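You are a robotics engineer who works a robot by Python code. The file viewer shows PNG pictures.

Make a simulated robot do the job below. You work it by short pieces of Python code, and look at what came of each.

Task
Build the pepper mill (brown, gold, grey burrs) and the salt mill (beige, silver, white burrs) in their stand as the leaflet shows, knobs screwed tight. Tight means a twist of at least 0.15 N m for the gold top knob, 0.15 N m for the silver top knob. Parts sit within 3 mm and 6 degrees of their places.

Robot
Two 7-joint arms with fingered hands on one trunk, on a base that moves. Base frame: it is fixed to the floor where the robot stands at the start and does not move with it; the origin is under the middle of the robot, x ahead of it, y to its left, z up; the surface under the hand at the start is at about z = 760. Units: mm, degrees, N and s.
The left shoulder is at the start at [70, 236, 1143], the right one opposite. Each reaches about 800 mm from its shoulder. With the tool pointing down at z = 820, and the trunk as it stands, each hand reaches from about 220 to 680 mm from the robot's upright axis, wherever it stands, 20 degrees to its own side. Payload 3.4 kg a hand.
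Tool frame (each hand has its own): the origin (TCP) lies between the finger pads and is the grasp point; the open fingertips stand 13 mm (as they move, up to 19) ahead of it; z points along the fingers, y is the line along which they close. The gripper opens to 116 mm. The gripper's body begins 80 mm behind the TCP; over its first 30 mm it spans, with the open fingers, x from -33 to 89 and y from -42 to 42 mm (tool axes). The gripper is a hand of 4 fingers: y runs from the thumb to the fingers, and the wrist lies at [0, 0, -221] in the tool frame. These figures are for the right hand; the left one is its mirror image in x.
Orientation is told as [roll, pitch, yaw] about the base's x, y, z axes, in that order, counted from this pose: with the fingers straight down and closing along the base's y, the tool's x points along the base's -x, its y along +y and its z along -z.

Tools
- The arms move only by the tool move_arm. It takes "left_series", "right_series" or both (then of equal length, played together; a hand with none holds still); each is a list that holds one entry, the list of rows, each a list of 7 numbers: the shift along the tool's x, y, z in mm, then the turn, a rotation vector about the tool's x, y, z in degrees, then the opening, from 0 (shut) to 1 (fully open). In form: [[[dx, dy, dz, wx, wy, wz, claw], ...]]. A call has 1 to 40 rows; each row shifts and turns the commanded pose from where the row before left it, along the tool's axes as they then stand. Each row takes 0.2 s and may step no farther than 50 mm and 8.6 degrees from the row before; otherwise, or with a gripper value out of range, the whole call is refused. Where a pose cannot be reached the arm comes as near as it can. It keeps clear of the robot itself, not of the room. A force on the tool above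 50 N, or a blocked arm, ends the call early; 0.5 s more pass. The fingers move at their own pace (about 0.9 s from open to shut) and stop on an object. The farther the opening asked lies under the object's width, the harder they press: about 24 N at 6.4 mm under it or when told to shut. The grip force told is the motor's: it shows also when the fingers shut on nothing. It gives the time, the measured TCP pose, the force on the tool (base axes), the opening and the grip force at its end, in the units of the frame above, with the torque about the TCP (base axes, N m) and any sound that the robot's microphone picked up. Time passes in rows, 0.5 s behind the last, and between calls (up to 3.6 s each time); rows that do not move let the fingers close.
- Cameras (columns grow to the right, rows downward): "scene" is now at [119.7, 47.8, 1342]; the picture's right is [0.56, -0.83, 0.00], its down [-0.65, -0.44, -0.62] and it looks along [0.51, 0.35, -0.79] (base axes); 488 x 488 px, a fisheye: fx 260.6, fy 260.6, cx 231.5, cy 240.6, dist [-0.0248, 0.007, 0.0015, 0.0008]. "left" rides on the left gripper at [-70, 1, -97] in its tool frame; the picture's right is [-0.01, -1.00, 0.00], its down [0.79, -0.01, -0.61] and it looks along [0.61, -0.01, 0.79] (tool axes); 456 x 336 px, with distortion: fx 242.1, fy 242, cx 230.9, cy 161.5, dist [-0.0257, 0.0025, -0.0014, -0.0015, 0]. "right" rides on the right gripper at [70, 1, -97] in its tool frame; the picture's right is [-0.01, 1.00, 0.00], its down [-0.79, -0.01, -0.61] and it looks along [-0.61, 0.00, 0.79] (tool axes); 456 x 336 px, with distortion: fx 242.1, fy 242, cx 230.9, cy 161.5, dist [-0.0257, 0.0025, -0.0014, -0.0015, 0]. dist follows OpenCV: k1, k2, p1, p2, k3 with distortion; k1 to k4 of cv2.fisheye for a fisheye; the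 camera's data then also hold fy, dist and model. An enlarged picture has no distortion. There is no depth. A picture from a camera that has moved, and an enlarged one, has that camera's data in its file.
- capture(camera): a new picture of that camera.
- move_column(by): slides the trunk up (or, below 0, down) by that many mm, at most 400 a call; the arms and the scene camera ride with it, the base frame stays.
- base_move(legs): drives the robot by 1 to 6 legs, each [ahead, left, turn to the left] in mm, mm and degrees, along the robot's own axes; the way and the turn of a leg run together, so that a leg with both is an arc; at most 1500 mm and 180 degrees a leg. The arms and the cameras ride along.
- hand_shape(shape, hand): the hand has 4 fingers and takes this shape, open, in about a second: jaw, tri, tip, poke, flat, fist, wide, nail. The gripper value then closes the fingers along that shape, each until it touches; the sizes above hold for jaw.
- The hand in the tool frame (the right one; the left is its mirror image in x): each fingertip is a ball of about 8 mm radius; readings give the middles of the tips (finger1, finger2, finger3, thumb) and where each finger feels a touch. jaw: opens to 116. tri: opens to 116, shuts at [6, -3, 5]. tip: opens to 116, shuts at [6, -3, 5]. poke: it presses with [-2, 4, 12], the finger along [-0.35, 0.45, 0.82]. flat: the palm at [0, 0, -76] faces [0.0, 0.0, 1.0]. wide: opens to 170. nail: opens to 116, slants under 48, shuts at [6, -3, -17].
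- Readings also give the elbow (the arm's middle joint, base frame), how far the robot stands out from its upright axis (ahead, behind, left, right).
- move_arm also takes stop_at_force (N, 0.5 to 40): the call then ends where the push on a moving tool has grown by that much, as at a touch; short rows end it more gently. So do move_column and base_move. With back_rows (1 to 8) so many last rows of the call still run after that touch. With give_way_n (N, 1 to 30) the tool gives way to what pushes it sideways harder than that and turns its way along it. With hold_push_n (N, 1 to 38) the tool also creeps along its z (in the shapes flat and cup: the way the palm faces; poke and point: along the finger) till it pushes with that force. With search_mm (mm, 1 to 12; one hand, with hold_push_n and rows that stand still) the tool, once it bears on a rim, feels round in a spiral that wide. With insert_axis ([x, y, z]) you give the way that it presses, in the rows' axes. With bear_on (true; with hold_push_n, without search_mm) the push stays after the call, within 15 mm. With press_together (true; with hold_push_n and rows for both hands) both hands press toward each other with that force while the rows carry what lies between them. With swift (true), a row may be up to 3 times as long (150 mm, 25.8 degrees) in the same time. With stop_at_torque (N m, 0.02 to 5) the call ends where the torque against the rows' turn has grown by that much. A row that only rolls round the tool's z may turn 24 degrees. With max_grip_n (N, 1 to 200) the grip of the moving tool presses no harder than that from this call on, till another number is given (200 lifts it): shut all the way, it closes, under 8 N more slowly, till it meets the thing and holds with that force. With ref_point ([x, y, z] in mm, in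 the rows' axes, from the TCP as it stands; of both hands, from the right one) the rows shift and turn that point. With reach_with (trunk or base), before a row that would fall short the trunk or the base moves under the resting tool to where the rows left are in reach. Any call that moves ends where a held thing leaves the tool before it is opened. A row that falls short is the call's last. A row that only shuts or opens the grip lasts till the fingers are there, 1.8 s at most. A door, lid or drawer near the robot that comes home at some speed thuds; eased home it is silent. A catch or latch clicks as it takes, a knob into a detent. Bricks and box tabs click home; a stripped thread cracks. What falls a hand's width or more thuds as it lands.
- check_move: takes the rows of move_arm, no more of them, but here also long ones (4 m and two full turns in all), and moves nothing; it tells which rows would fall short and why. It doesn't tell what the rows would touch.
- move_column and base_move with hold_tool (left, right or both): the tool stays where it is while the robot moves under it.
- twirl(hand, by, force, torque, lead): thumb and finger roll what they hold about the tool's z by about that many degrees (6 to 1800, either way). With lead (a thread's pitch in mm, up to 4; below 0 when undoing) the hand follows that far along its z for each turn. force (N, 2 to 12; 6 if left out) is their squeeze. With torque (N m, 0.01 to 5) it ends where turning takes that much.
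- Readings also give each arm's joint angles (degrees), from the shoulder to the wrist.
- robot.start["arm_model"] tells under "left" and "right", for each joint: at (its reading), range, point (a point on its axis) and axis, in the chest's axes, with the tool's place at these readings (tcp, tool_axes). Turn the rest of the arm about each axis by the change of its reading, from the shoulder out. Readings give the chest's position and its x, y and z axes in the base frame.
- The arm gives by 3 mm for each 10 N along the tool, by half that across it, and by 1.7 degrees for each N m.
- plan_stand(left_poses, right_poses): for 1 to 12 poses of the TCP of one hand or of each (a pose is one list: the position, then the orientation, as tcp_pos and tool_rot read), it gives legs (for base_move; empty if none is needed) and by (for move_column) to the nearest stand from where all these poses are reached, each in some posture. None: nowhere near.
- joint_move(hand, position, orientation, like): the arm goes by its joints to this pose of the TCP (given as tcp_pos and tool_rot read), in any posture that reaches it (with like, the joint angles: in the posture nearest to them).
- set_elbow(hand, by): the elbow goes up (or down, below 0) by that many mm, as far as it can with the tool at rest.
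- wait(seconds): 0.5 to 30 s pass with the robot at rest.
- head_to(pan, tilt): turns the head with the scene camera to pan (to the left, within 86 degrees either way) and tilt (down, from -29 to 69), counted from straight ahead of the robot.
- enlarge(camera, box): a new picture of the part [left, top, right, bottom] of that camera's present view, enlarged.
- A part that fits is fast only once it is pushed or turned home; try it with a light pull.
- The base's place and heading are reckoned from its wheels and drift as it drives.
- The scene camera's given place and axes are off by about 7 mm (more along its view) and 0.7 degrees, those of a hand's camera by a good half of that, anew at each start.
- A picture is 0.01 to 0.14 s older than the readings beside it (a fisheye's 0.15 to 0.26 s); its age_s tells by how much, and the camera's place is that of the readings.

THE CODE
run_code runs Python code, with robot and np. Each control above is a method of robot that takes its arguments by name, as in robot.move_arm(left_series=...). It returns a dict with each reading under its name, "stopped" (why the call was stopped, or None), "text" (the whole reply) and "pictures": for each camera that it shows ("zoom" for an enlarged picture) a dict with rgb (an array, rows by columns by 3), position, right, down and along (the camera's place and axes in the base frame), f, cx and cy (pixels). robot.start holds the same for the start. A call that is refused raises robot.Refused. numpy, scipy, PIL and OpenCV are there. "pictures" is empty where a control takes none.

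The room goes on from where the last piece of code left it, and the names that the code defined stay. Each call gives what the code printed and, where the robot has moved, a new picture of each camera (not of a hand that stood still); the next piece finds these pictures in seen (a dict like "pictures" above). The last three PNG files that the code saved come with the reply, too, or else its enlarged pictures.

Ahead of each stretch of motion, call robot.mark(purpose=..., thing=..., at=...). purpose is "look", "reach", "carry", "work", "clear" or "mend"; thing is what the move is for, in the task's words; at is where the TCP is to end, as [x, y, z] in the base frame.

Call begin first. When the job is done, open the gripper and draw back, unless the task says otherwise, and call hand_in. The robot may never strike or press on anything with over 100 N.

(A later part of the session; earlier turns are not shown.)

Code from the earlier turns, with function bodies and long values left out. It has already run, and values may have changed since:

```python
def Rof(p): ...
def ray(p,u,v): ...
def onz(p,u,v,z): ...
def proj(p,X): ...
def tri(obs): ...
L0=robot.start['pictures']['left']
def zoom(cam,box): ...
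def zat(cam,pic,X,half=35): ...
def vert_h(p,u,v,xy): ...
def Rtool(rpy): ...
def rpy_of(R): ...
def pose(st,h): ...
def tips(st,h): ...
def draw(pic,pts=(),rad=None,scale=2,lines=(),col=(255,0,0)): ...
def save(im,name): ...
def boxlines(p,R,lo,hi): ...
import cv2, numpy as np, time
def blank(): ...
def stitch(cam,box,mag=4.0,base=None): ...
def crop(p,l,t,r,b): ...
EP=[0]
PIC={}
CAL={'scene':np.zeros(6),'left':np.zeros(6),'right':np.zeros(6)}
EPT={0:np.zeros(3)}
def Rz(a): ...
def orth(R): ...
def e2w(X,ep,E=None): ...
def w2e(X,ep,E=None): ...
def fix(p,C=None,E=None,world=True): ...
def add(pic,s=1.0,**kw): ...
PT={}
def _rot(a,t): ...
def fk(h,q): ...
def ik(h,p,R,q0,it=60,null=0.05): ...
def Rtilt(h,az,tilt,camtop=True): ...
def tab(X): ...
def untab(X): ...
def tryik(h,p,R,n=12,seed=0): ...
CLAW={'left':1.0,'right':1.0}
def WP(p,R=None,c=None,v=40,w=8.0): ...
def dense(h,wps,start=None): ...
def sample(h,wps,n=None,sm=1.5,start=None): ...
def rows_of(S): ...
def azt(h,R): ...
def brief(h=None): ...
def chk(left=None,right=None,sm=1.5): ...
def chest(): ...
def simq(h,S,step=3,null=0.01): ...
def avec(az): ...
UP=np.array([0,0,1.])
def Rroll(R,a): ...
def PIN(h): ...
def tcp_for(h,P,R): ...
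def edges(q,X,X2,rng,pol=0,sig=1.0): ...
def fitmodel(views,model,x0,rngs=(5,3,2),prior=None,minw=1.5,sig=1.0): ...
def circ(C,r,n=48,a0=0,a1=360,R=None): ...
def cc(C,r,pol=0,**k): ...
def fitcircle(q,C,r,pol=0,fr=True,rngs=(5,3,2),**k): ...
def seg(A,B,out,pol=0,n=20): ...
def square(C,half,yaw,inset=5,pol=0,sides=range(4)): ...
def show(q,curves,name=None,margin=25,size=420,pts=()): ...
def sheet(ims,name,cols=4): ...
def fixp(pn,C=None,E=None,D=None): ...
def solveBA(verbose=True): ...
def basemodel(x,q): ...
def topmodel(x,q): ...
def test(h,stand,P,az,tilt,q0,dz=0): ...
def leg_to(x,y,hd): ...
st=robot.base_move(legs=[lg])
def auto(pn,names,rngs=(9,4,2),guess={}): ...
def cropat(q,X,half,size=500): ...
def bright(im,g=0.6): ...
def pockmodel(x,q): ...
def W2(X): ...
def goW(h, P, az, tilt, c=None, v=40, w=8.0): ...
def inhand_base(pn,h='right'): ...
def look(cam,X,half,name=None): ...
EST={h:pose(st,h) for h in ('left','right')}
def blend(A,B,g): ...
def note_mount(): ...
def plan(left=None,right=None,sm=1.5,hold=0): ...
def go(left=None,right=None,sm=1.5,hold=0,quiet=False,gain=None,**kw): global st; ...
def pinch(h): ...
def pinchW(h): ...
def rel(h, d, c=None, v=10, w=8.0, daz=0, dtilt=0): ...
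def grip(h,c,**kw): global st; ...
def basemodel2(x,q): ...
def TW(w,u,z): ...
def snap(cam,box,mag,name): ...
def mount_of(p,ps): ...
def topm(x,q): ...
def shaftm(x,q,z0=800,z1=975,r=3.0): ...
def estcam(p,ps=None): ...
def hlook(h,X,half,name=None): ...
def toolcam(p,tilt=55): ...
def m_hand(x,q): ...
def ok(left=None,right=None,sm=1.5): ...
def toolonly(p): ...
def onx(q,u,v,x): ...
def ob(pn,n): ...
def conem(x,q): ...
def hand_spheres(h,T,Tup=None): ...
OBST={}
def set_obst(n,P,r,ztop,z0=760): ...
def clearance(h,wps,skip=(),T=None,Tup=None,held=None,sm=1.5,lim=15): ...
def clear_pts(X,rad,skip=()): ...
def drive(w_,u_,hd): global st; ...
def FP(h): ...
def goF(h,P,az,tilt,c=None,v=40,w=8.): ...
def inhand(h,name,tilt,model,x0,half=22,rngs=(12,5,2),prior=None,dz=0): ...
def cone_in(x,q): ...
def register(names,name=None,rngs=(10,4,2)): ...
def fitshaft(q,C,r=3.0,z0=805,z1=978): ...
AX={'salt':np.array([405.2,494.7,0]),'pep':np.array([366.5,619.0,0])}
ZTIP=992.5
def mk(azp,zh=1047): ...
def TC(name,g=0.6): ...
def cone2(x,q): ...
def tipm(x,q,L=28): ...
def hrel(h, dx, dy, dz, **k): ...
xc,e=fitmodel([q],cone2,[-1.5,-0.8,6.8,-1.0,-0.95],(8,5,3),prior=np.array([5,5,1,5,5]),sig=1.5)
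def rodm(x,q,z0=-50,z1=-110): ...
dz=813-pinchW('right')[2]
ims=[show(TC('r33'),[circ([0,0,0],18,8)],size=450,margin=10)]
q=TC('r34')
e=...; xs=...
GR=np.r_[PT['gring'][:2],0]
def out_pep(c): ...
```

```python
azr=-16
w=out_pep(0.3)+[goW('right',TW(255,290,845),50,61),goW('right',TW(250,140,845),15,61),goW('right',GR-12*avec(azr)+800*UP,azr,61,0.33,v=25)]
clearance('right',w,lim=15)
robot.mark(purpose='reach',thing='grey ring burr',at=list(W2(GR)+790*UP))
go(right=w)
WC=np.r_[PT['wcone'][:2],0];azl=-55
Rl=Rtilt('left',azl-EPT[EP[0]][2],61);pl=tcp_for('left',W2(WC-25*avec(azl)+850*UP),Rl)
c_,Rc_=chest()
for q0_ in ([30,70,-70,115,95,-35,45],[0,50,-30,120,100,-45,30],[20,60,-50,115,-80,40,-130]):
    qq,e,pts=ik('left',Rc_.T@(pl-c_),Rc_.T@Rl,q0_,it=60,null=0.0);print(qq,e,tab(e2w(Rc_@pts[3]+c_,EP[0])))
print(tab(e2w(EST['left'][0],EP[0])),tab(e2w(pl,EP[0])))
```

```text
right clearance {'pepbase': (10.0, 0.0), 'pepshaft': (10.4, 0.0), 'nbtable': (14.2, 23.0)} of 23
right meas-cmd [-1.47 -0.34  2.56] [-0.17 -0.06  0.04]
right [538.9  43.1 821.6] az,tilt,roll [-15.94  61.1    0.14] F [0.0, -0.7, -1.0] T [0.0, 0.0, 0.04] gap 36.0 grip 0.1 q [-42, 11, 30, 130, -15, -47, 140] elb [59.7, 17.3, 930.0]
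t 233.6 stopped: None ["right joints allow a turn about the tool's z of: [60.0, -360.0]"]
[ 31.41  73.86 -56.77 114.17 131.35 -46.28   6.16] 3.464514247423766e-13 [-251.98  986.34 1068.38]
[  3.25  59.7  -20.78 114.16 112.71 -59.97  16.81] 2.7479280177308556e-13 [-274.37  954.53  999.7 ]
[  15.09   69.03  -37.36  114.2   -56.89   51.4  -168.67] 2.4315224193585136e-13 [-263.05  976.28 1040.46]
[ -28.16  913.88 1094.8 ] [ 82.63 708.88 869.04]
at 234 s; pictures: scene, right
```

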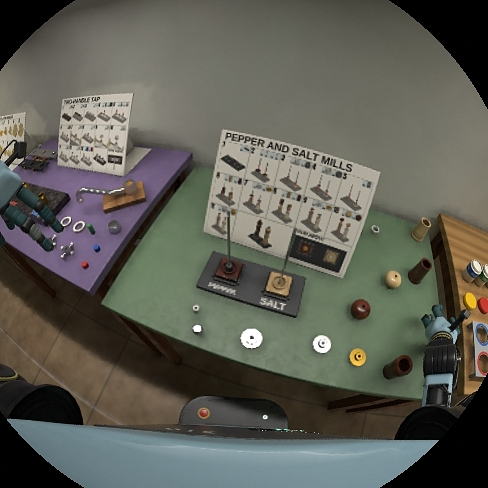

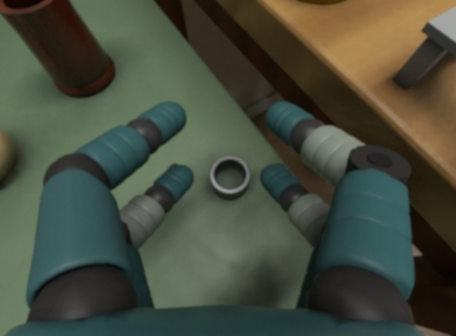

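```python
def jpath(h,qa,qb,n=20):
    c_,Rc_=chest();best={}
    for a in np.linspace(0,1,n+1):
        p,R,pts,_=fk(h,np.array(qa)*(1-a)+np.array(qb)*a);p=Rc_@p+c_;R=Rc_@R;H=hand_spheres(h,8+58*CLAW[h]);X=e2w(p+H[:,:3]@R.T,EP[0])
        for k,d in clear_pts(X,H[:,3]).items(): best[k]=min(best.get(k,1e9),d)
        if round(a*n)%4==0: print(round(a,2),tab(e2w(p,EP[0])).round(),np.round(azt(h,R)))
    print({k:round(float(d)) for k,d in best.items() if d<100})
for azl_,P_ in ((-55,WC-25*avec(-55)+850*UP),(-45,TW(50,740,900))):
    Rl=Rtilt('left',azl_-EPT[EP[0]][2],61);pl=tcp_for('left',W2(P_),Rl)
    qq,e,pts=ik('left',Rc_.T@(pl-c_),Rc_.T@Rl,[10,65,-35,114,115,-55,15],it=60,null=0.0);print(qq,e)
    jpath('left',st['left_joint angles'],qq)
l2=estcam(PIC['l2']);print(L0['position'])
```

```text
[ 10.19  66.22 -30.98 114.16 119.57 -54.04  13.34] 2.7787810016166e-13
0.0 [ -32.  914. 1096.] [-7.  0. -0.]
0.2 [  31.  761. 1132.] [-60.  56. -51.]
0.4 [ 124.  768. 1231.] [-41. 102. -29.]
0.6 [ 224.  873. 1163.] [ -3. 103.  38.]
0.8 [217. 856. 957.] [-3. 67. 64.]
1.0 [ 83. 709. 869.] [-55.  61.  -0.]
{'wcone': 61, 'sknob': 64, 'pepshaft': 80, 'pepbase': 85, 'stand': 63, 'table': 66, 'purple': 61}
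[ -4.63  98.81 -24.02 128.4  157.52 -32.85  -7.15] 2.8270239291476257e-13
0.0 [ -32.  914. 1096.] [-7.  0. -0.]
0.2 [  -7.  741. 1130.] [-72.  54. -47.]
0.4 [  79.  719. 1234.] [-52.  99. -28.]
0.6 [ 188.  816. 1181.] [-12. 101.  36.]
0.8 [172. 836. 992.] [-6. 67. 65.]
1.0 [ 52. 736. 919.] [-45.  61.  -0.]
{'purple': 98}
[ 400.6  370.2 1191.5]
at 234 s; pictures: none, as the robot has not moved
```

```python
Rl=Rtilt('left',azl-EPT[EP[0]][2],61);pl=tcp_for('left',W2(WC-25*avec(azl)+850*UP),Rl)
robot.mark(purpose='reach',thing='white cone burr',at=list(W2(WC)+788*UP))
st=robot.joint_move(hand='left',position=[float(v) for v in pl],orientation=[float(v) for v in rpy_of(Rl)],like=[10,66,-31,114,119,-54,13])
EST['left']=blend((pl,Rl),pose(st,'left'),0.4);brief('left');print(pose(st,'left')[0]-pl)
w=[goW('left',WC-8*avec(azl)+800*UP,azl,61,0.24,v=14),goW('left',WC-4*avec(azl)+782*UP,azl,61,0.24,v=10)]
clearance('left',w+[goW('left',WC+769*UP,azl,61)],lim=20)
snap('left',[30,0,430,260],3,'l3');save(PIC['l3']['rgb'],'a.png')
```

```text
left [226.5 637.9 868. ] az,tilt,roll [-55.13  60.8   -0.1 ] F [-0.3, 0.2, -0.8] T [0.01, -0.01, 0.06] gap 116.1 grip 0.0 q [9, 66, -30, 115, 118, -54, 14] elb [-186.7, 782.8, 1026.0]
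t 237.0 stopped: None []
[ 0.47 -0.14 -1.04]
left clearance {'table': (1.0, 8.0), 'wcone': (4.1, 7.5), 'sknob': (12.3, 8.0), 'stand': (18.2, 8.0)} of 8
at 237 s; pictures: scene, left, a.png
```

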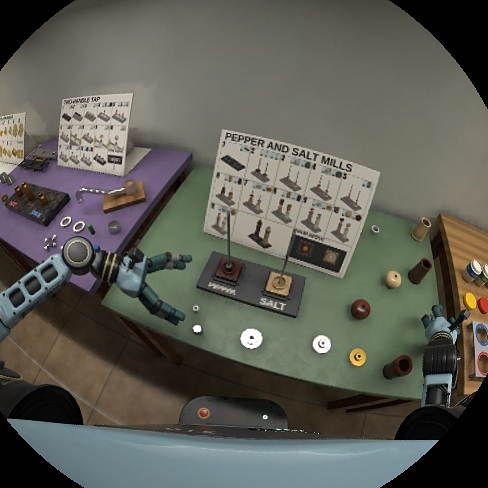

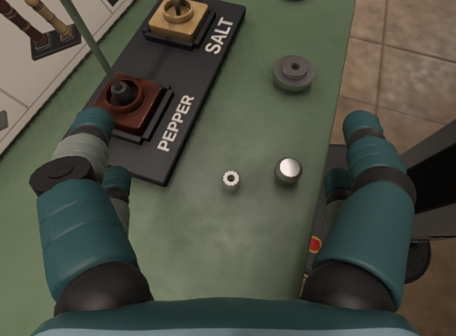

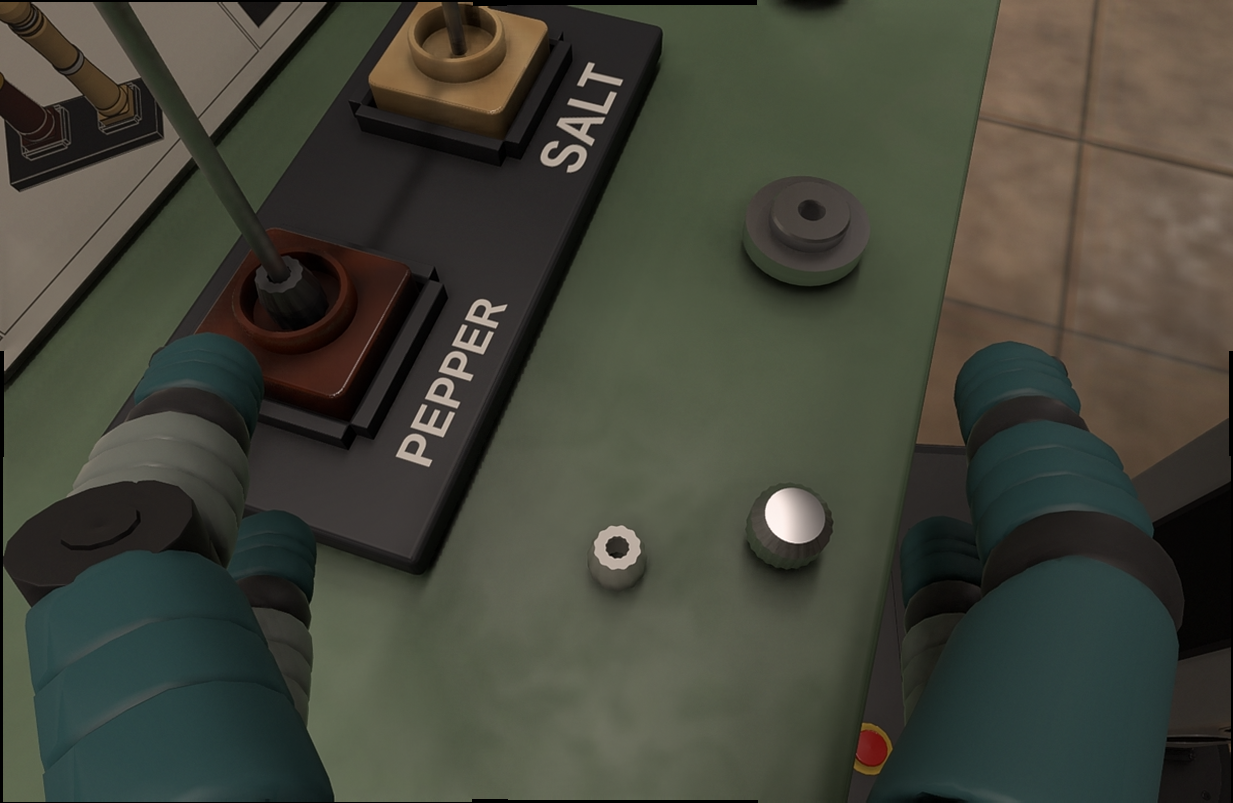

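```python
ims=auto('l3',['wcone','smid'],rngs=(14,5,2))
q=fix(PIC['l3']);add('l3',s=1.5,P1=(433,465),R1=(507,304),T1=(592,62))
go(left=w)
snap('left',[150,85,305,215],4,'l4');ims+=auto('l4',['wcone'],rngs=(30,10,3))
P=solveBA(False);print(CAL,EPT)
def tipfit(name,st_tips,h):
    q=toolonly(PIC[name]);q['rgb']=bright(q['rgb']);out=[];cur=[]
    for T in st_tips:
        T=np.array(T,float);d=T-q['position'];d/=np.linalg.norm(d);e1=np.cross(d,[0,1,0]);e1/=np.linalg.norm(e1);e2=np.cross(d,e1)
        fw=np.array([0,-np.sign(T[1])*.6,.8]);a=np.degrees(np.arctan2(fw@e2,fw@e1));Rr=np.array([e1,e2,d]).T
        m=lambda x,q:[cc(T+x[0]*e1+x[1]*e2,x[2],0,a0=a-75,a1=a+75,R=Rr)]
        x,e=fitmodel([q],m,[0,0,7],(16,6,3),prior=np.array([9,9,.01]),sig=1.5);out.append(x);cur+=m(x,q);print(name,T,'offset',x[0]*e1+x[1]*e2,e)
    return show(q,cur,size=600,margin=40)
im=tipfit('l4',st['left_fingertips'],'left')
snap('right',[150,85,305,215],4,'r35');im2=tipfit('r35',st['right_fingertips'],'right');sheet([im,im2],'a.png')
```

```text
l3 wcone [-0.84 -1.85] r 3.51 True | l3 smid [-0.38 -3.3 ] r 5.11 True | 
left meas-cmd [-0.8   0.94 -0.04] [0.22 0.04 0.08]
left [237.3 621.8 801. ] az,tilt,roll [-54.77  60.8    0.1 ] F [0.5, 0.8, -0.4] T [-0.05, -0.01, -0.02] gap 27.3 grip 0.0 q [8, 56, -36, 107, 112, -53, 9] elb [-168.3, 764.6, 984.4]
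t 239.3 stopped: None ["left joints allow a turn about the tool's z of: [180.0, -170.0]"]
l4 wcone [-0.35 -0.73] r 3.57 True | 
{'scene': array([-2.8 , -9.53,  4.9 ,  0.8 ,  0.27,  0.53]), 'left': array([ 1.8 , -3.41, -8.67, -0.32,  0.05, -0.13]), 'right': array([ 1.1 , -0.84, -1.99,  0.13,  0.52, -0.2 ])} {0: array([0., 0., 0.]), 1: array([-0.39,  1.32, -0.1 ]), 2: array([ 1.55,  1.36, -0.14]), 3: array([ 0.2 ,  1.87, -0.07])}
l4 [-19.7  21.7   4.1] offset [ 0.07 -1.09  0.19] (0.4217352132199407, 0.6666666666666666)
l4 [18.6 21.5  4.5] offset [-0.22 -0.08  0.22] (0.2021153097972199, 0.8958333333333334)
l4 [ 19.6 -22.4   4.8] offset [-1.26  0.71  1.3 ] (0.5289234196020893, 0.6458333333333334)
l4 [-18.7 -21.4   4.7] offset [-0.65  0.3   0.42] (0.47233289950955615, 0.6666666666666666)
r35 [19.3 26.6  5.7] offset [-0.22 -0.4  -0.02] (0.6564204569451944, 0.5416666666666666)
r35 [-18.8  27.1   4.6] offset [ 0.94 -0.93  1.05] (0.42549544340356305, 0.6875)
r35 [-18.7 -27.3   5.2] offset [0.5  1.77 0.94] (0.5113572112981211, 0.6875)
r35 [ 18.8 -26.8   4.9] offset [0.83 1.47 0.84] (0.42846843113875455, 0.6458333333333334)
at 239 s; pictures: scene, left, a.png
```

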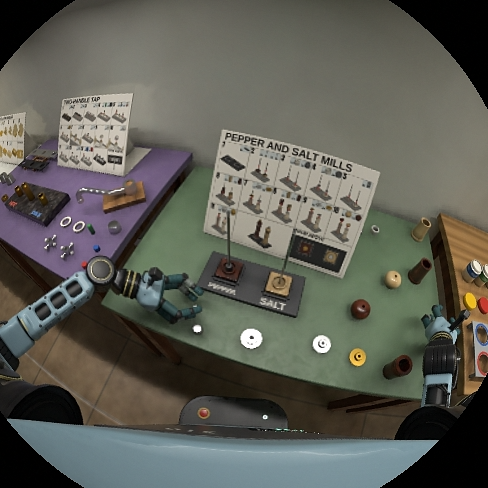

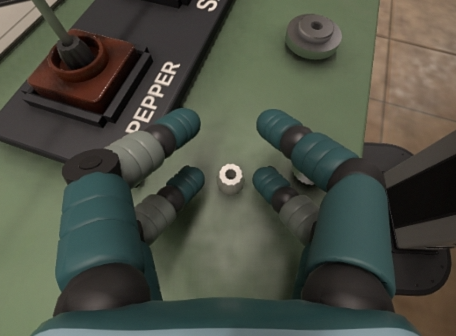

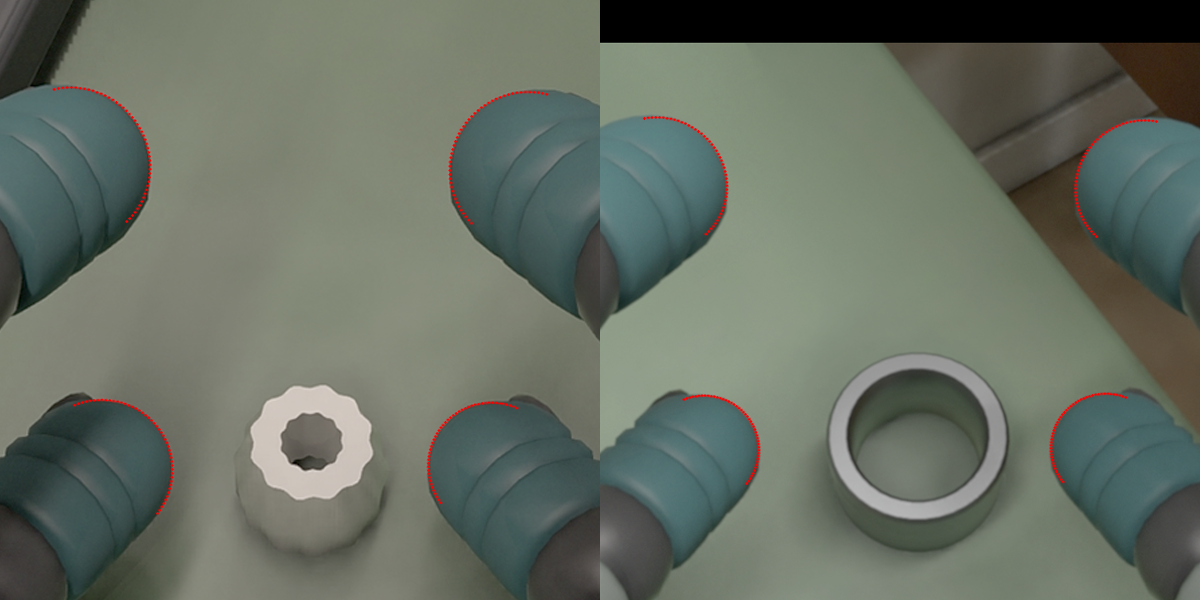

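```python
q=TC('l4');zc=775.5-pinchW('left')[2]
x,e=fitmodel([q],lambda x,q:[cc(x,3.45,0),cc(x,7.0,0)],[4,0,zc],(12,5,3),prior=np.array([9,9,.5]),sig=1.5);print(x,e,zc)
dx,dy,dz=x[0]-0.2,x[1],769.3-pinchW('left')[2]
down=[hrel('left',dx,dy,dz+4,c=0.22,v=5),hrel('left',dx,dy,dz,c=0.21,v=3)]
azs=-16
carry=lambda:[rel('left',40*UP,v=15),goW('left',TW(105,665,930),-42,61,v=35),goW('left',TW(165,570,1045),-24,61),goW('left',AX['salt']+1055*UP,azs,61,v=20),goW('left',AX['salt']+1047*UP,azs,61,v=8)]
w=down+carry()+[goW('left',AX['salt']+808*UP,azs,60)]
clearance('left',w,T=15,Tup=8,skip=('saltshaft','wcone'),lim=30)
if ok(left=w):
    go(left=down,sm=0.5,quiet=True)
    grip('left',0.04,max_grip_n=5);del OBST['wcone']
    robot.mark(purpose='carry',thing='white cone burr',at=list(W2(AX['salt'])+825*UP))
    go(left=carry())
    hlook('left',pinchW('left')-15*UP,22,'l5');q=TC('l5',0.8)
    save(draw(q,[[0,0,ZTIP-1047]],scale=2),'a.png')
```

```text
[ 2.9   0.4  -6.43] (1.5226937281584578, 0.4166666666666667) -6.493773488271017
left clearance {'table': (3.2, 3.5), 'saltbase': (10.0, 26.0), 'sknob': (18.5, 3.25), 'stand': (19.0, 26.0)} of 26
26 rows: every row is in reach
left [240.4 619.  788.3] az,tilt,roll [-54.77  60.8    0.1 ] F [0.3, 0.6, 0.4] T [0.04, 0.0, 0.0] gap 12.0 grip 5.6 q [9, 54, -36, 104, 111, -53, 7] elb [-163.0, 758.7, 977.9]
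t 245.6 stopped: None ['left_touch: [-, [19.2, 7.7, 5.9], [18.7, -8.9, 7.8], -]', "left joints allow a turn about the tool's z of: [180.0, -180.0]"]
[[-18.6, 6.1, 2.5], [19.4, 14.2, 3.1], [19.2, -14.4, 3.9], [-19.3, -10.6, 3.6]]
left meas-cmd [ 1.05 -0.4   0.36] [ 0.11 -0.14 -0.11]
left [ 410.1  491.6 1066.4] az,tilt,roll [-15.96  61.1    0.14] F [-0.3, -1.1, -0.5] T [0.01, -0.01, -0.02] gap 11.7 grip 4.6 q [56, 21, -54, 126, 37, -74, 123] elb [57.4, 743.3, 1010.7]
t 250.8 stopped: None ['left_touch: [-, [20.1, 7.7, 5.9], [18.9, -8.8, 6.1], -]', "left joints allow a turn about the tool's z of: [360.0, -80.0]"]
at 252 s; pictures: scene, left, a.png
```

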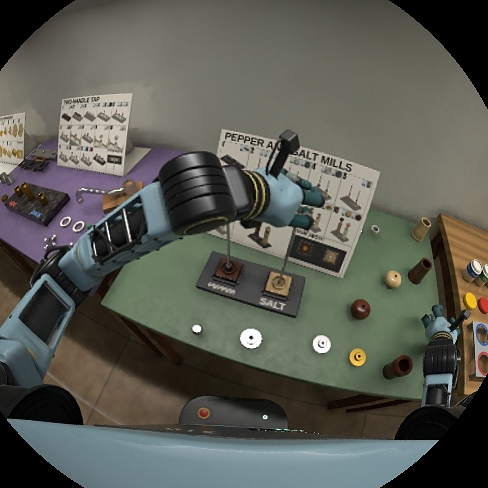

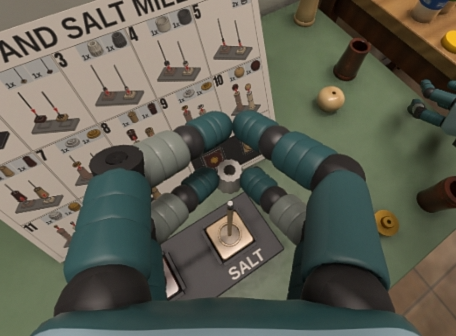

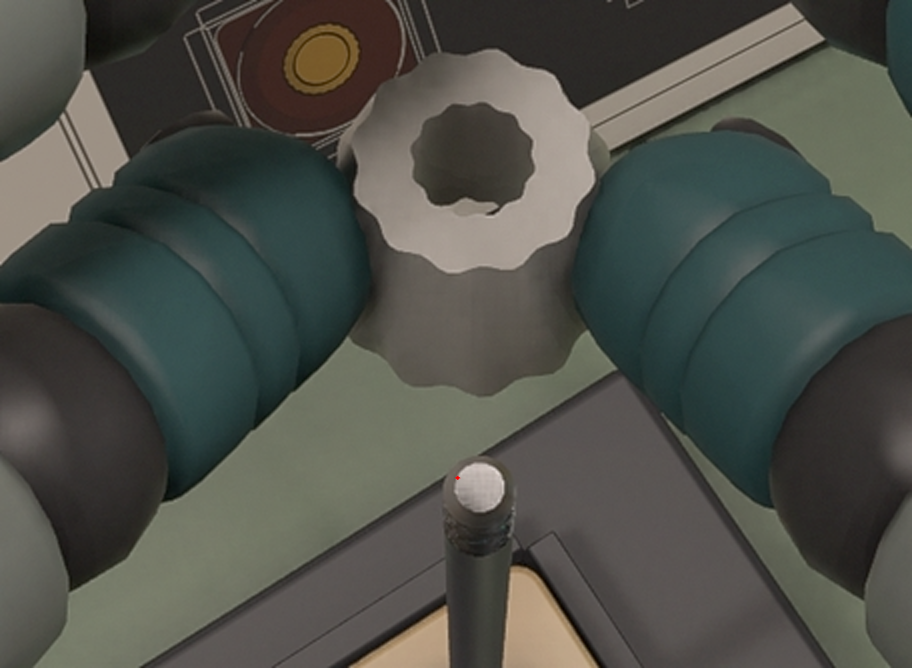

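```python
c0=onz(q,473/2,160/2,6.3)
xc,e=fitmodel([q],cone2,[*c0,c0[0],c0[1]],(6,4,3),prior=np.array([5,5,1,5,5]),sig=1.5);print('cone',xc,e)
T=onz(q,480/2,487/2,-54.5);xt,e=fitmodel([q],tipm,[*T,2.1],(4,2,2),prior=np.array([5,5,20,1]));print('tip',xt,e,'expected z',ZTIP-pinchW('left')[2])
zt=0.5*(xt[2]+ZTIP-pinchW('left')[2]);T=onz(q,*proj(q,xt[:3])[0],zt)
hole=np.array([.3*xc[0]+.7*xc[3],.3*xc[1]+.7*xc[4]]);d=T[:2]-hole;dz=zt-(xc[2]-15.7)+3.5;print('move',d,dz)
ims=[show(q,cone2(xc,q)+tipm(xt,q),size=500)]
if np.abs(d).max()<7:
    go(left=[hrel('left',d[0],d[1],dz+17,v=12),hrel('left',d[0],d[1],dz,v=6)],sm=1,gain=0)
    hlook('left',pinchW('left')-15*UP,22,'l6');q=TC('l6',0.8)
    xc2,e=fitmodel([q],cone2,xc,(8,5,3),prior=np.array([5,5,1,5,5]),sig=1.5);print('cone',xc2,e)
    xr,e=fitmodel([q],rodm,[*hole,0],(10,4,2),prior=np.array([.01,9,.3]));print('rod',xr,e)
    ims.append(show(q,cone2(xc2,q)+rodm(xr,q)+[circ([hole[0],xr[1],xc[2]-15.7-3.5],2.08)],size=500))
sheet(ims,'a.png')
```

```text
cone [ 3.85 -0.94  6.83  3.71 -0.94] (1.018652579462285, 0.48125)
tip [ -1.08  -1.83 -53.22   1.99] (0.16395028787434873, 0.9444444444444444) expected z -54.67487218348856
move [-4.65 -0.89] -41.57789275953537
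left meas-cmd [ 0.35  1.08 -0.04] [ 0.1  -0.08  0.03]
left [ 405.2  493.3 1024.6] az,tilt,roll [-15.84  61.1    0.19] F [0.0, 0.3, 0.3] T [-0.01, -0.01, 0.01] gap 11.7 grip 5.2 q [49, 24, -56, 127, 31, -69, 123] elb [33.3, 743.4, 989.9]
t 255.6 stopped: None ['left_touch: [-, [19.3, 8.9, 5.5], [18.9, -8.7, 6.0], -]', "left joints allow a turn about the tool's z of: [360.0, -80.0]"]
cone [ 3.97 -0.95  6.63  3.79 -0.93] (1.035992796068152, 0.4875)
rod [ 3.75 -0.58 -0.06] (0.09809296188161333, 0.92)
at 257 s; pictures: scene, left, a.png
```

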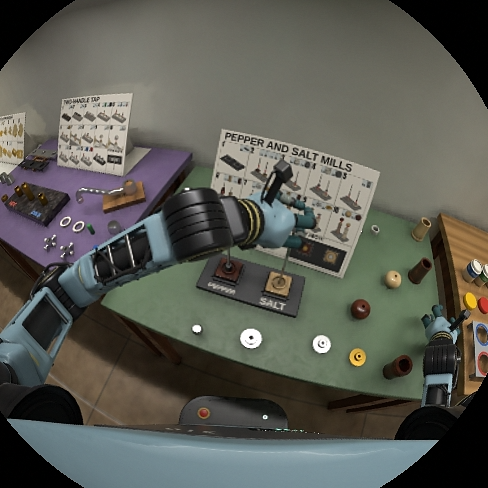

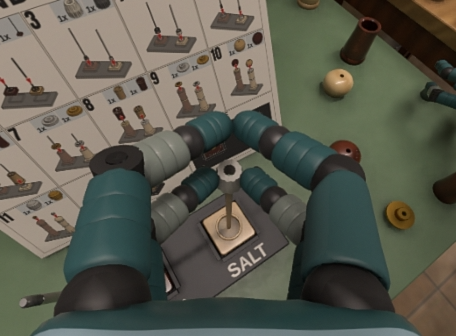

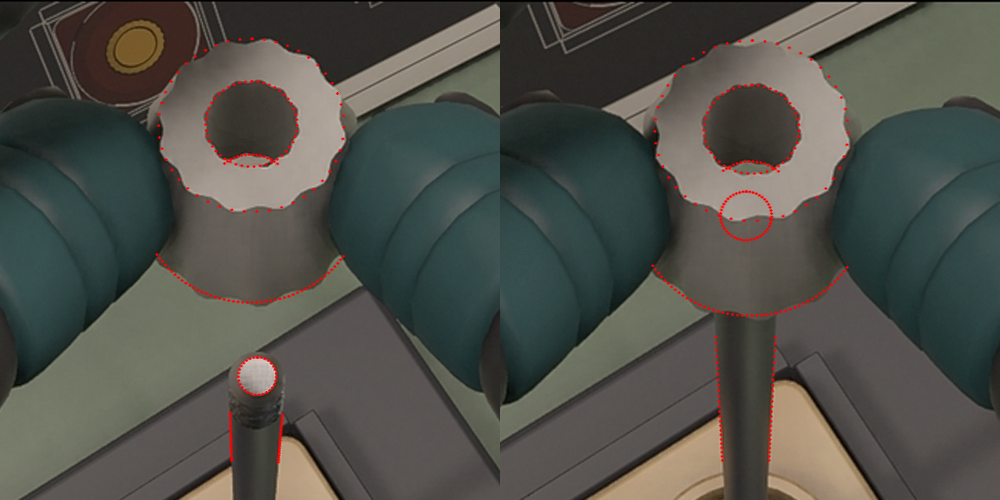

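```python
go(left=[hrel('left',0,0.35,-2,v=2),hrel('left',0,0.35,-26,v=3)],sm=0,stop_at_force=2,gain=0)
hlook('left',pinchW('left')-5*UP,22,'l7');q=TC('l7',0.8);ims=[show(q,cone2(xc2,q),size=450,margin=60)]
if not st['stopped']:
    go(left=[hrel('left',0,0,-90,v=12)],sm=1.5,gain=0,stop_at_force=3)
    hlook('left',pinchW('left')-30*UP,30,'l8');q=TC('l8',0.8);zc=798.6-pinchW('left')[2]
    xb,e=fitmodel([q],lambda x,q:[cc([x[0],x[1],x[2]],15.65,0,a0=100,a1=260)],[3.8,-0.9,zc],(10,4,2),prior=np.array([9,9,.5]));print('collar',xb,e)
    ims.append(show(q,cone2(xc2,q)+[circ(xb,15.65)],size=450,margin=40))
sheet(ims,'a.png');print(pinchW('left'))
```

```text
left meas-cmd [-1.35 -1.45  0.26] [ 0.06 -0.07  0.05]
left [403.6 491.1 998.9] az,tilt,roll [-15.86  61.1    0.14] F [-0.7, 0.3, 0.2] T [-0.01, 0.01, -0.02] gap 11.7 grip 4.6 q [46, 26, -59, 127, 28, -66, 123] elb [22.4, 741.5, 976.6]
t 261.3 stopped: None ['left_touch: [-, [19.0, 7.6, 5.1], [19.8, -8.8, 6.0], -]', "left joints allow a turn about the tool's z of: [360.0, -90.0]"]
left meas-cmd [-0.95  1.05  0.56] [ 0.06 -0.07  0.05]
left [404.  493.6 909.2] az,tilt,roll [-15.86  61.1    0.14] F [0.6, 0.6, -1.4] T [-0.01, -0.02, 0.0] gap 11.7 grip 5.2 q [36, 28, -64, 121, 17, -53, 123] elb [-17.4, 729.5, 946.8]
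t 266.7 stopped: None ['left_touch: [-, [18.8, 7.0, 6.8], [19.7, -8.7, 5.8], -]', "left joints allow a turn about the tool's z of: [360.0, -100.0]"]
collar [  4.42  -0.82 -89.07] (0.05305367762758549, 1.0)
[401.13 495.28 889.6 ]
at 268 s; pictures: scene, left, a.png
```

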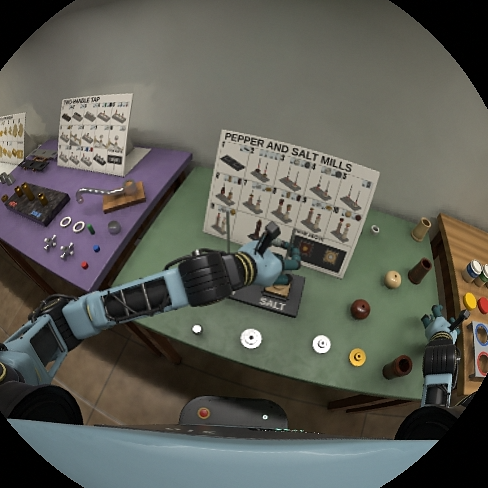

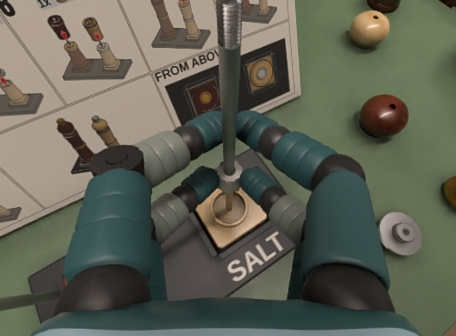

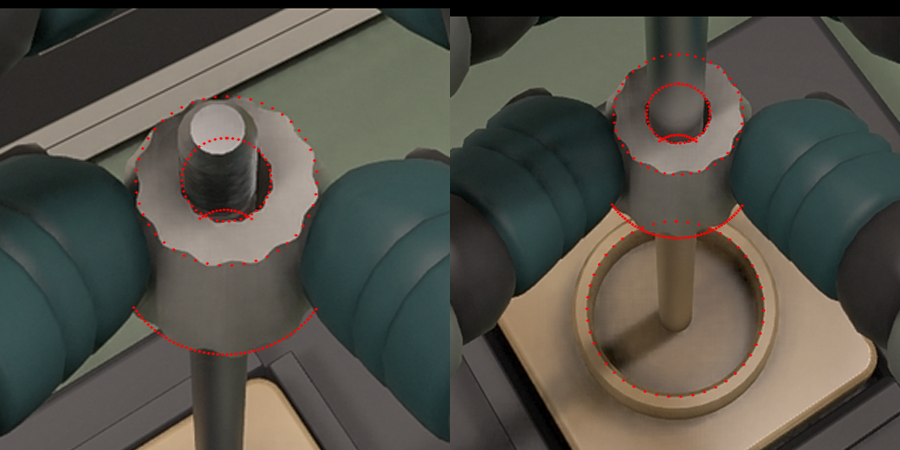

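```python
go(left=[hrel('left',0.4,0.1,815-pinchW('left')[2],v=15)],sm=1.5,gain=0,quiet=True)
go(left=[hrel('left',0,0,-12,v=2)],sm=0,gain=0,stop_at_force=2);print(pinchW('left'))
robot.mark(purpose='clear',thing='white cone burr',at=list(EST['left'][0]))
grip('left',0.27)
hlook('left',pinchW('left')-5*UP,24,'l9');q=TC('l9',0.8)
xs,e=fitmodel([q],lambda x,q:[cc(x[:3],7.0,0,a0=60,a1=300),cc([x[0],x[1],x[3]],15.65,0,a0=100,a1=260)],[4,-1,-2.5,-10.4],(12,5,3),prior=np.array([5,5,5,.5]),sig=1.5);print(xs,e,'cone top over collar top',xs[2]-xs[3])
ims=[show(q,[circ(xs[:3],7),circ([xs[0],xs[1],xs[3]],15.65)],size=450,margin=30)]
def ringm(x,q): return [cc(x[:3],11.2,0),cc(x[:3],14.0,0,a0=-100,a1=100),cc([x[3],x[4],x[2]-16],14.0,0,a0=130,a1=230)]
hlook('right',GR+776*UP,25,'r36');q=TC('r36');zc=776.3-pinchW('right')[2];c0=(GR+776.3*UP-pinchW('right'))@Rz(azr)
xr_,e=fitmodel([q],lambda x,q:[cc(x[:3],x[3],1)],[*c0,11.2],(40,15,5,2),prior=np.array([9,9,.01,.2]));print(c0,xr_,e)
xr_,e=fitmodel([q],ringm,[*xr_[:3],*xr_[:2]],(5,3),prior=np.array([9,9,.5,9,9]));print(xr_,e)
ims.append(show(q,ringm(xr_,q),size=450,margin=30));sheet(ims,'a.png')
```

```text
left meas-cmd [-2.46  1.66 -0.  ] [0.13 0.01 0.03]
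left [402.9 494.2 827.1] az,tilt,roll [-15.84  61.     0.19] F [0.1, 0.5, -0.3] T [0.0, -0.01, 0.01] gap 11.7 grip 5.0 q [29, 28, -67, 111, 8, -40, 123] elb [-38.5, 714.7, 924.1]
t 273.9 stopped: stopped in row 6 (left hand): the force on the tool changed by as much as was asked; the commanded pose now lies on the row's line, as far along as the tool got ['left_touch: [-, [18.9, 7.3, 6.5], [18.3, -8.9, 6.1], -]', "left joints allow a turn about the tool's z of: [360.0, -110.0]", "stopped in row 6 (left hand): the force on the tool changed by as much as was asked; the commanded pose now lies on the row's line, as far along as the tool got"]
[401.54 495.27 808.05]
left [403.  494.3 827.2] az,tilt,roll [-15.84  61.     0.19] F [-1.4, 0.3, 0.2] T [0.03, 0.02, 0.04] gap 30.8 grip 0.1 q [29, 28, -67, 111, 8, -40, 123] elb [-38.5, 714.7, 924.1]
t 275.3 stopped: None ["left joints allow a turn about the tool's z of: [360.0, -110.0]"]
[[-18.9, 23.1, 4.4], [18.0, 24.6, 4.8], [18.5, -24.1, 5.4], [-19.0, -23.7, 4.6]]
[  5.06  -0.86   0.16 -16.29] (1.3507343116723671, 0.3870967741935484) cone top over collar top 16.45769284989408
[ 12.54  -0.59 -24.97] [ 12.73  -1.74 -24.97  11.1 ] (0.06325992485272192, 1.0)
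[ 13.64  -1.74 -27.66  12.75  -1.8 ] (0.29271946746670985, 0.8819444444444444)
at 275 s; pictures: scene, left, a.png
```

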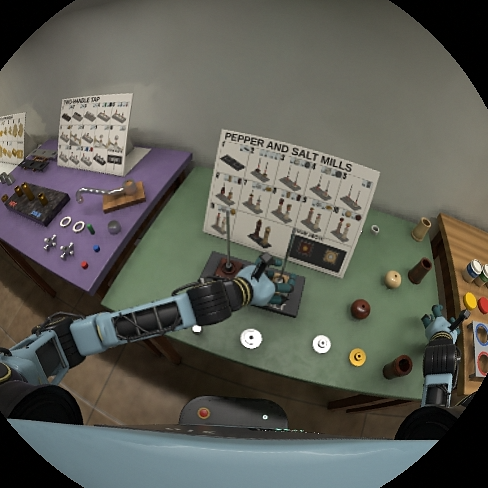

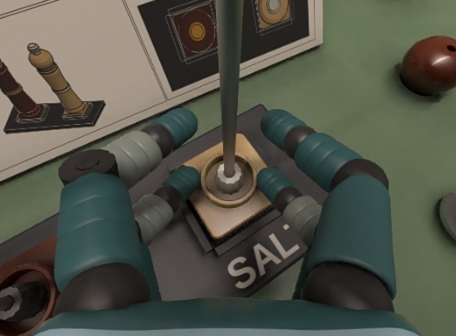

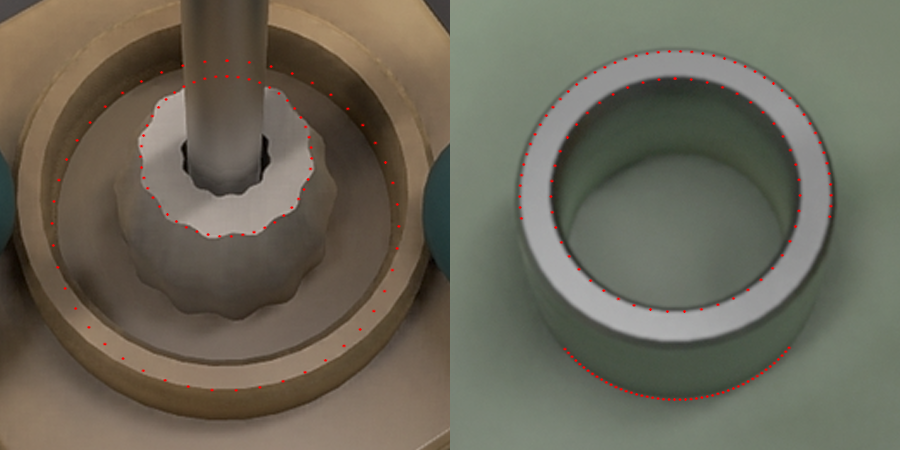

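```python
set_obst('saltcone',AX['salt'],10,806);set_obst('pepcone',AX['pep'],10,806)
wl=[hrel('left',-15,0,20,v=15),goW('left',TW(135,570,850),-25,61,0.4,v=30),goW('left',TW(110,660,870),-35,61),goW('left',TW(90,790,900),-40,61,0.5)]
clearance('left',wl,lim=25);ok(left=wl)
down=[hrel('right',12.7,-1.75,-22,v=8),hrel('right',12.7,-1.75,-30.3,c=0.31,v=3)]
def to_pep(zh,azp=48,t=61): return [goW('right',TW(330,290,950),55,t,v=40),goW('right',TW(290,450,zh+5),66,t),goW('right',TW(235,590,zh+9),azp+8,t),goW('right',AX['pep']+(zh+6)*UP,azp,t,v=20),goW('right',AX['pep']+zh*UP,azp,t,v=8)]
carry=lambda:[rel('right',50*UP+10*avec(107),v=18),goW('right',TW(270,130,880),20,61,v=35)]+to_pep(1018)
w=down+carry()+[goW('right',AX['pep']+808*UP,48,61)]
clearance('right',w,T=20,Tup=13,held=[(-3,15)],skip=('pepshaft','gring','pepcone','table'),lim=25);ok(right=w)
```

```text
left clearance {'saltcone': (5.6, 0.0), 'saltbase': (10.0, 0.0), 'saltshaft': (10.7, 2.25), 'stand': (19.0, 0.0)} of 12
12 rows: every row is in reach
right clearance {'pepbase': (0.0, 39.0), 'stand': (9.0, 39.0), 'nbtable': (13.3, 4.75), 'bup': (17.8, 6.25)} of 39
39 rows: right hand would fall short: row 37, 38, 39 (row 37: the arm would meet the other arm; short by 26.0 mm and 0.0 degrees; the last pose is in reach with the trunk moved by -100.0 mm; with reach_with the robot looks for a place from which the rows are in reach)
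at 275 s; pictures: scene
```

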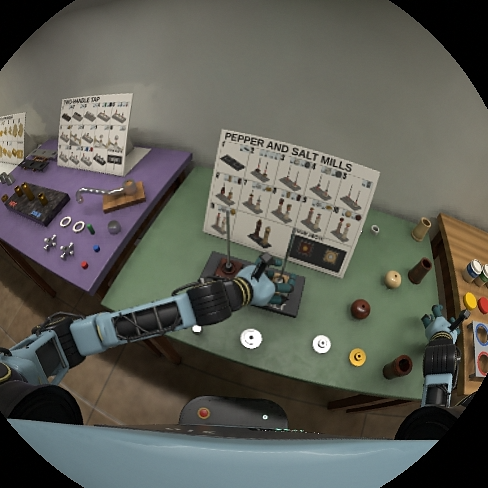

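```python
robot.mark(purpose='reach',thing='grey ring burr',at=list(W2(GR)+790*UP))
go(left=wl,right=down)
grip('right',0.12,max_grip_n=6);del OBST['gring']
robot.mark(purpose='carry',thing='grey ring burr',at=list(W2(AX['pep'])+825*UP))
go(right=carry())
def ringm(x,q): return [cc(x[:3],11.1,0),cc([x[3],x[4],x[2]-15.5],14.3,0,a0=135,a1=225),cc([x[3],x[4],x[2]-16],11.1,0,a0=-50,a1=50,n=20)]
hlook('right',pinchW('right')-8*UP,24,'r37');q=TC('r37')
xc,e=fitmodel([q],lambda x,q:[cc(x,11.1,0)],[0.3,-0.7,4.8],(14,6,3),prior=np.array([5,5,1.]));xc,e=fitmodel([q],ringm,[*xc,*xc[:2]],(8,4,2),prior=np.array([5,5,1,5,5]));print('ring',xc,e)
save(show(q,ringm(xc,q)+[circ([0,0,ZTIP-pinchW('right')[2]],2.08)],size=600,margin=60),'a.png')
```

```text
left meas-cmd [-1.76 -0.21 -2.04] [-0.14 -0.01  0.16]
right meas-cmd [-0.67  2.4   1.38] [-0.15  0.09 -0.05]
left [210.9 713.6 917. ] az,tilt,roll [-39.83  61.1   -0.1 ] F [-0.4, 0.3, -0.1] T [-0.03, 0.0, -0.03] gap 57.5 grip 0.0 q [52, 91, -74, 119, 148, -39, 3] elb [-218.5, 798.5, 1135.7]
right [550.7  40.5 791.4] az,tilt,roll [-16.07  61.     0.24] F [-0.6, 0.1, -0.2] T [0.0, -0.05, 0.02] gap 34.4 grip 0.0 q [-38, 10, 28, 123, -17, -42, 140] elb [68.9, 25.9, 919.8]
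t 279.2 stopped: None ["left joints allow a turn about the tool's z of: [170.0, -170.0]", "right joints allow a turn about the tool's z of: [70.0, -360.0]"]
right [550.8  40.4 791.4] az,tilt,roll [-16.07  61.     0.24] F [-0.4, 0.3, -0.5] T [-0.01, -0.01, -0.02] gap 19.2 grip 6.0 q [-38, 10, 28, 123, -17, -42, 140] elb [68.9, 25.9, 919.8]
t 284.4 stopped: None ['right_touch: [-, [-18.2, 14.4, 5.0], [-19.1, -14.6, 5.8], -]', "right joints allow a turn about the tool's z of: [70.0, -360.0]"]
[[19.5, 7.5, 1.3], [-18.7, 20.0, 5.2], [-19.0, -20.5, 4.9], [19.4, -12.9, 3.4]]
right meas-cmd [-1.38  0.82  0.06] [-0.16 -0.18  0.09]
right [ 367.4  622.  1037.1] az,tilt,roll [48.03 61.    0.24] F [0.2, -0.1, -0.4] T [0.0, -0.03, 0.03] gap 19.2 grip 6.0 q [47, 8, -57, 122, 1, -96, 139] elb [347.3, 251.6, 965.9]
t 291.5 stopped: None ['right_touch: [-, [-19.3, 13.8, 5.5], [-19.0, -14.2, 5.2], -]', "right joints allow a turn about the tool's z of: [50.0, -360.0]"]
ring [ 1.48 -0.52  4.98  0.99 -0.5 ] (0.18540941018099188, 0.8245614035087719)
at 292 s; pictures: scene, right, left, a.png
```

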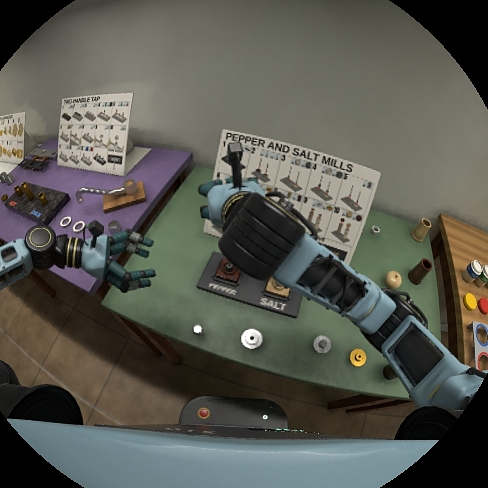

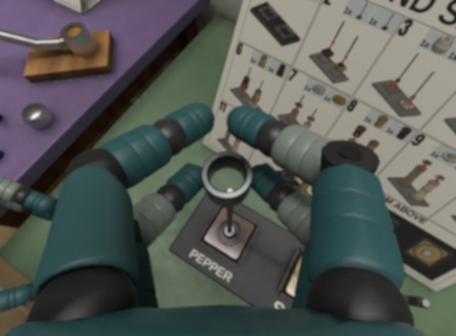

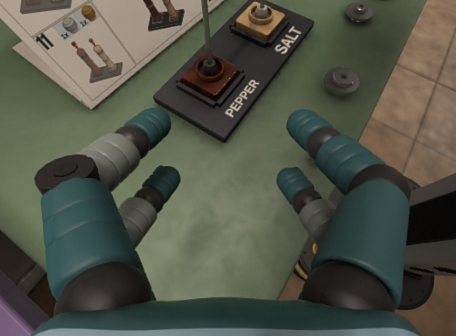

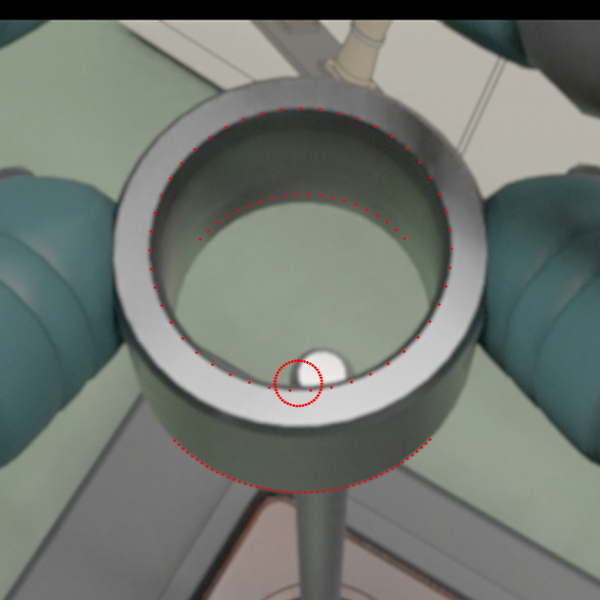

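```python
def collar_in(h,name,guess,a0=115,a1=245):
    hlook(h,pinchW(h)-18*UP,28,name);q=TC(name);zc=798.0-pinchW(h)[2]
    m=lambda x,q:[cc(x[:3],15.65,0,a0=a0,a1=a1),cc(x[:3],17.8,0,a0=a0,a1=a1)]
    best=None
    for dx in (-2,0,2):
        x,e=fitmodel([q],m,[guess[0]+dx,guess[1],zc],(8,4,2),prior=np.array([9,9,.5]))
        if best is None or e[1]>best[1][1]: best=(x,e)
    print('collar',*best);return best[0],q,m(best[0],q)
go(right=[hrel('right',0,-1.7,-20,v=10),hrel('right',0,-1.7,845-pinchW('right')[2],v=25)],gain=0)
xb,q,cv=collar_in('right','r38',xc[3:5])
xc2,e=fitmodel([q],ringm,xc,(6,4,2),prior=np.array([5,5,1,5,5]));print('ring',xc2,e)
save(show(q,ringm(xc2,q)+cv,size=600,margin=60),'a.png')
```

```text
right meas-cmd [-0.75  1.35 -0.44] [-0.04 -0.19 -0.04]
right [368.6 621.8 863.6] az,tilt,roll [47.91 61.1   0.29] F [0.1, -0.1, -0.2] T [0.01, 0.02, 0.02] gap 19.2 grip 6.0 q [32, 18, -70, 112, -16, -73, 152] elb [317.4, 186.9, 918.0]
t 294.0 stopped: None ['right_touch: [-, [-18.8, 13.8, 4.4], [-19.1, -14.1, 5.6], -]', "right joints allow a turn about the tool's z of: [60.0, -360.0]"]
collar [  0.7  -1.6 -47.2] (0.09885416199620485, 1.0)
ring [ 1.61 -0.53  4.89  0.99 -0.49] (0.17984734568984653, 0.8504672897196262)
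at 294 s; pictures: scene, right, a.png
```

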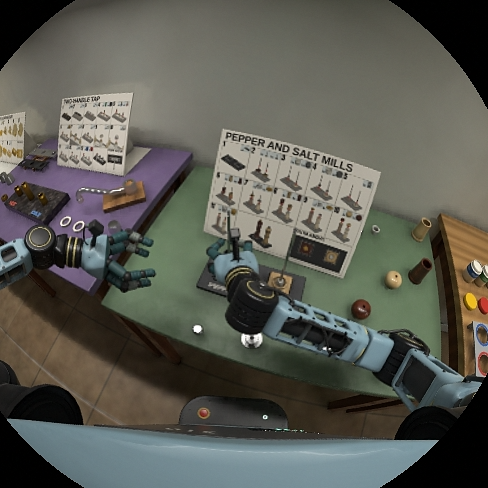

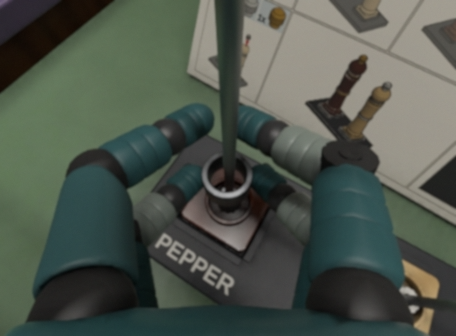

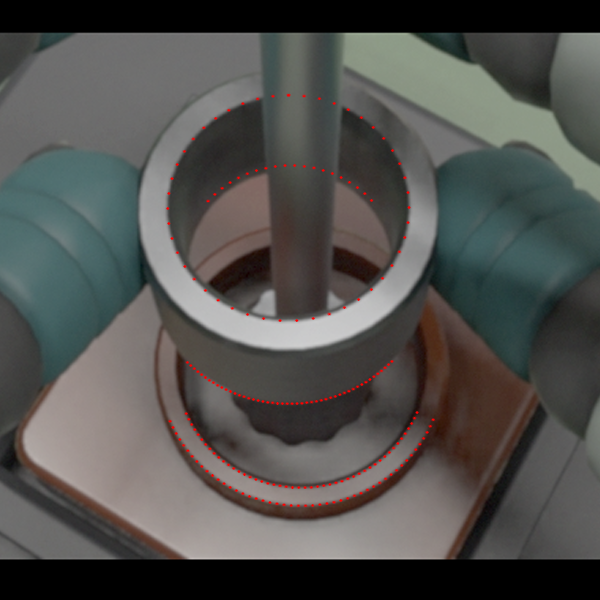

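```python
go(right=[hrel('right',0,-1.1,815-pinchW('right')[2],v=8),hrel('right',0,-1.1,802-pinchW('right')[2],v=2)],sm=0,gain=0,stop_at_force=2);print(pinchW('right'))
hlook('right',pinchW('right')-5*UP,24,'r39');ims=[show(TC('r39'),[circ([0,0,-5],19,4)],size=450,margin=10)]
if pinchW('right')[2]<808.7:
    robot.mark(purpose='clear',thing='grey ring burr',at=list(EST['right'][0]))
    grip('right',0.36)
    hlook('right',pinchW('right')-5*UP,24,'r40');ims+=[show(TC('r40'),[circ([0,0,-5],19,4)],size=450,margin=10)]
sheet(ims,'a.png')
```

```text
right meas-cmd [-0.57  0.78  0.  ] [-0.01 -0.16  0.05]
right [369.6 620.5 828.8] az,tilt,roll [48.03 61.1   0.24] F [-0.3, -0.7, 0.0] T [-0.01, 0.0, -0.01] gap 19.2 grip 5.8 q [26, 17, -68, 107, -21, -66, 153] elb [297.4, 177.8, 907.6]
t 297.0 stopped: stopped in row 11 (right hand): the force on the tool changed by as much as was asked; the commanded pose now lies on the row's line, as far along as the tool got ['right_touch: [-, [-19.3, 13.6, 5.3], [-19.4, -14.7, 5.2], -]', "right joints allow a turn about the tool's z of: [50.0, -360.0]", "stopped in row 11 (right hand): the force on the tool changed by as much as was asked; the commanded pose now lies on the row's line, as far along as the tool got"]
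[367.92 617.51 809.75]
at 297 s; pictures: scene, right, a.png
```

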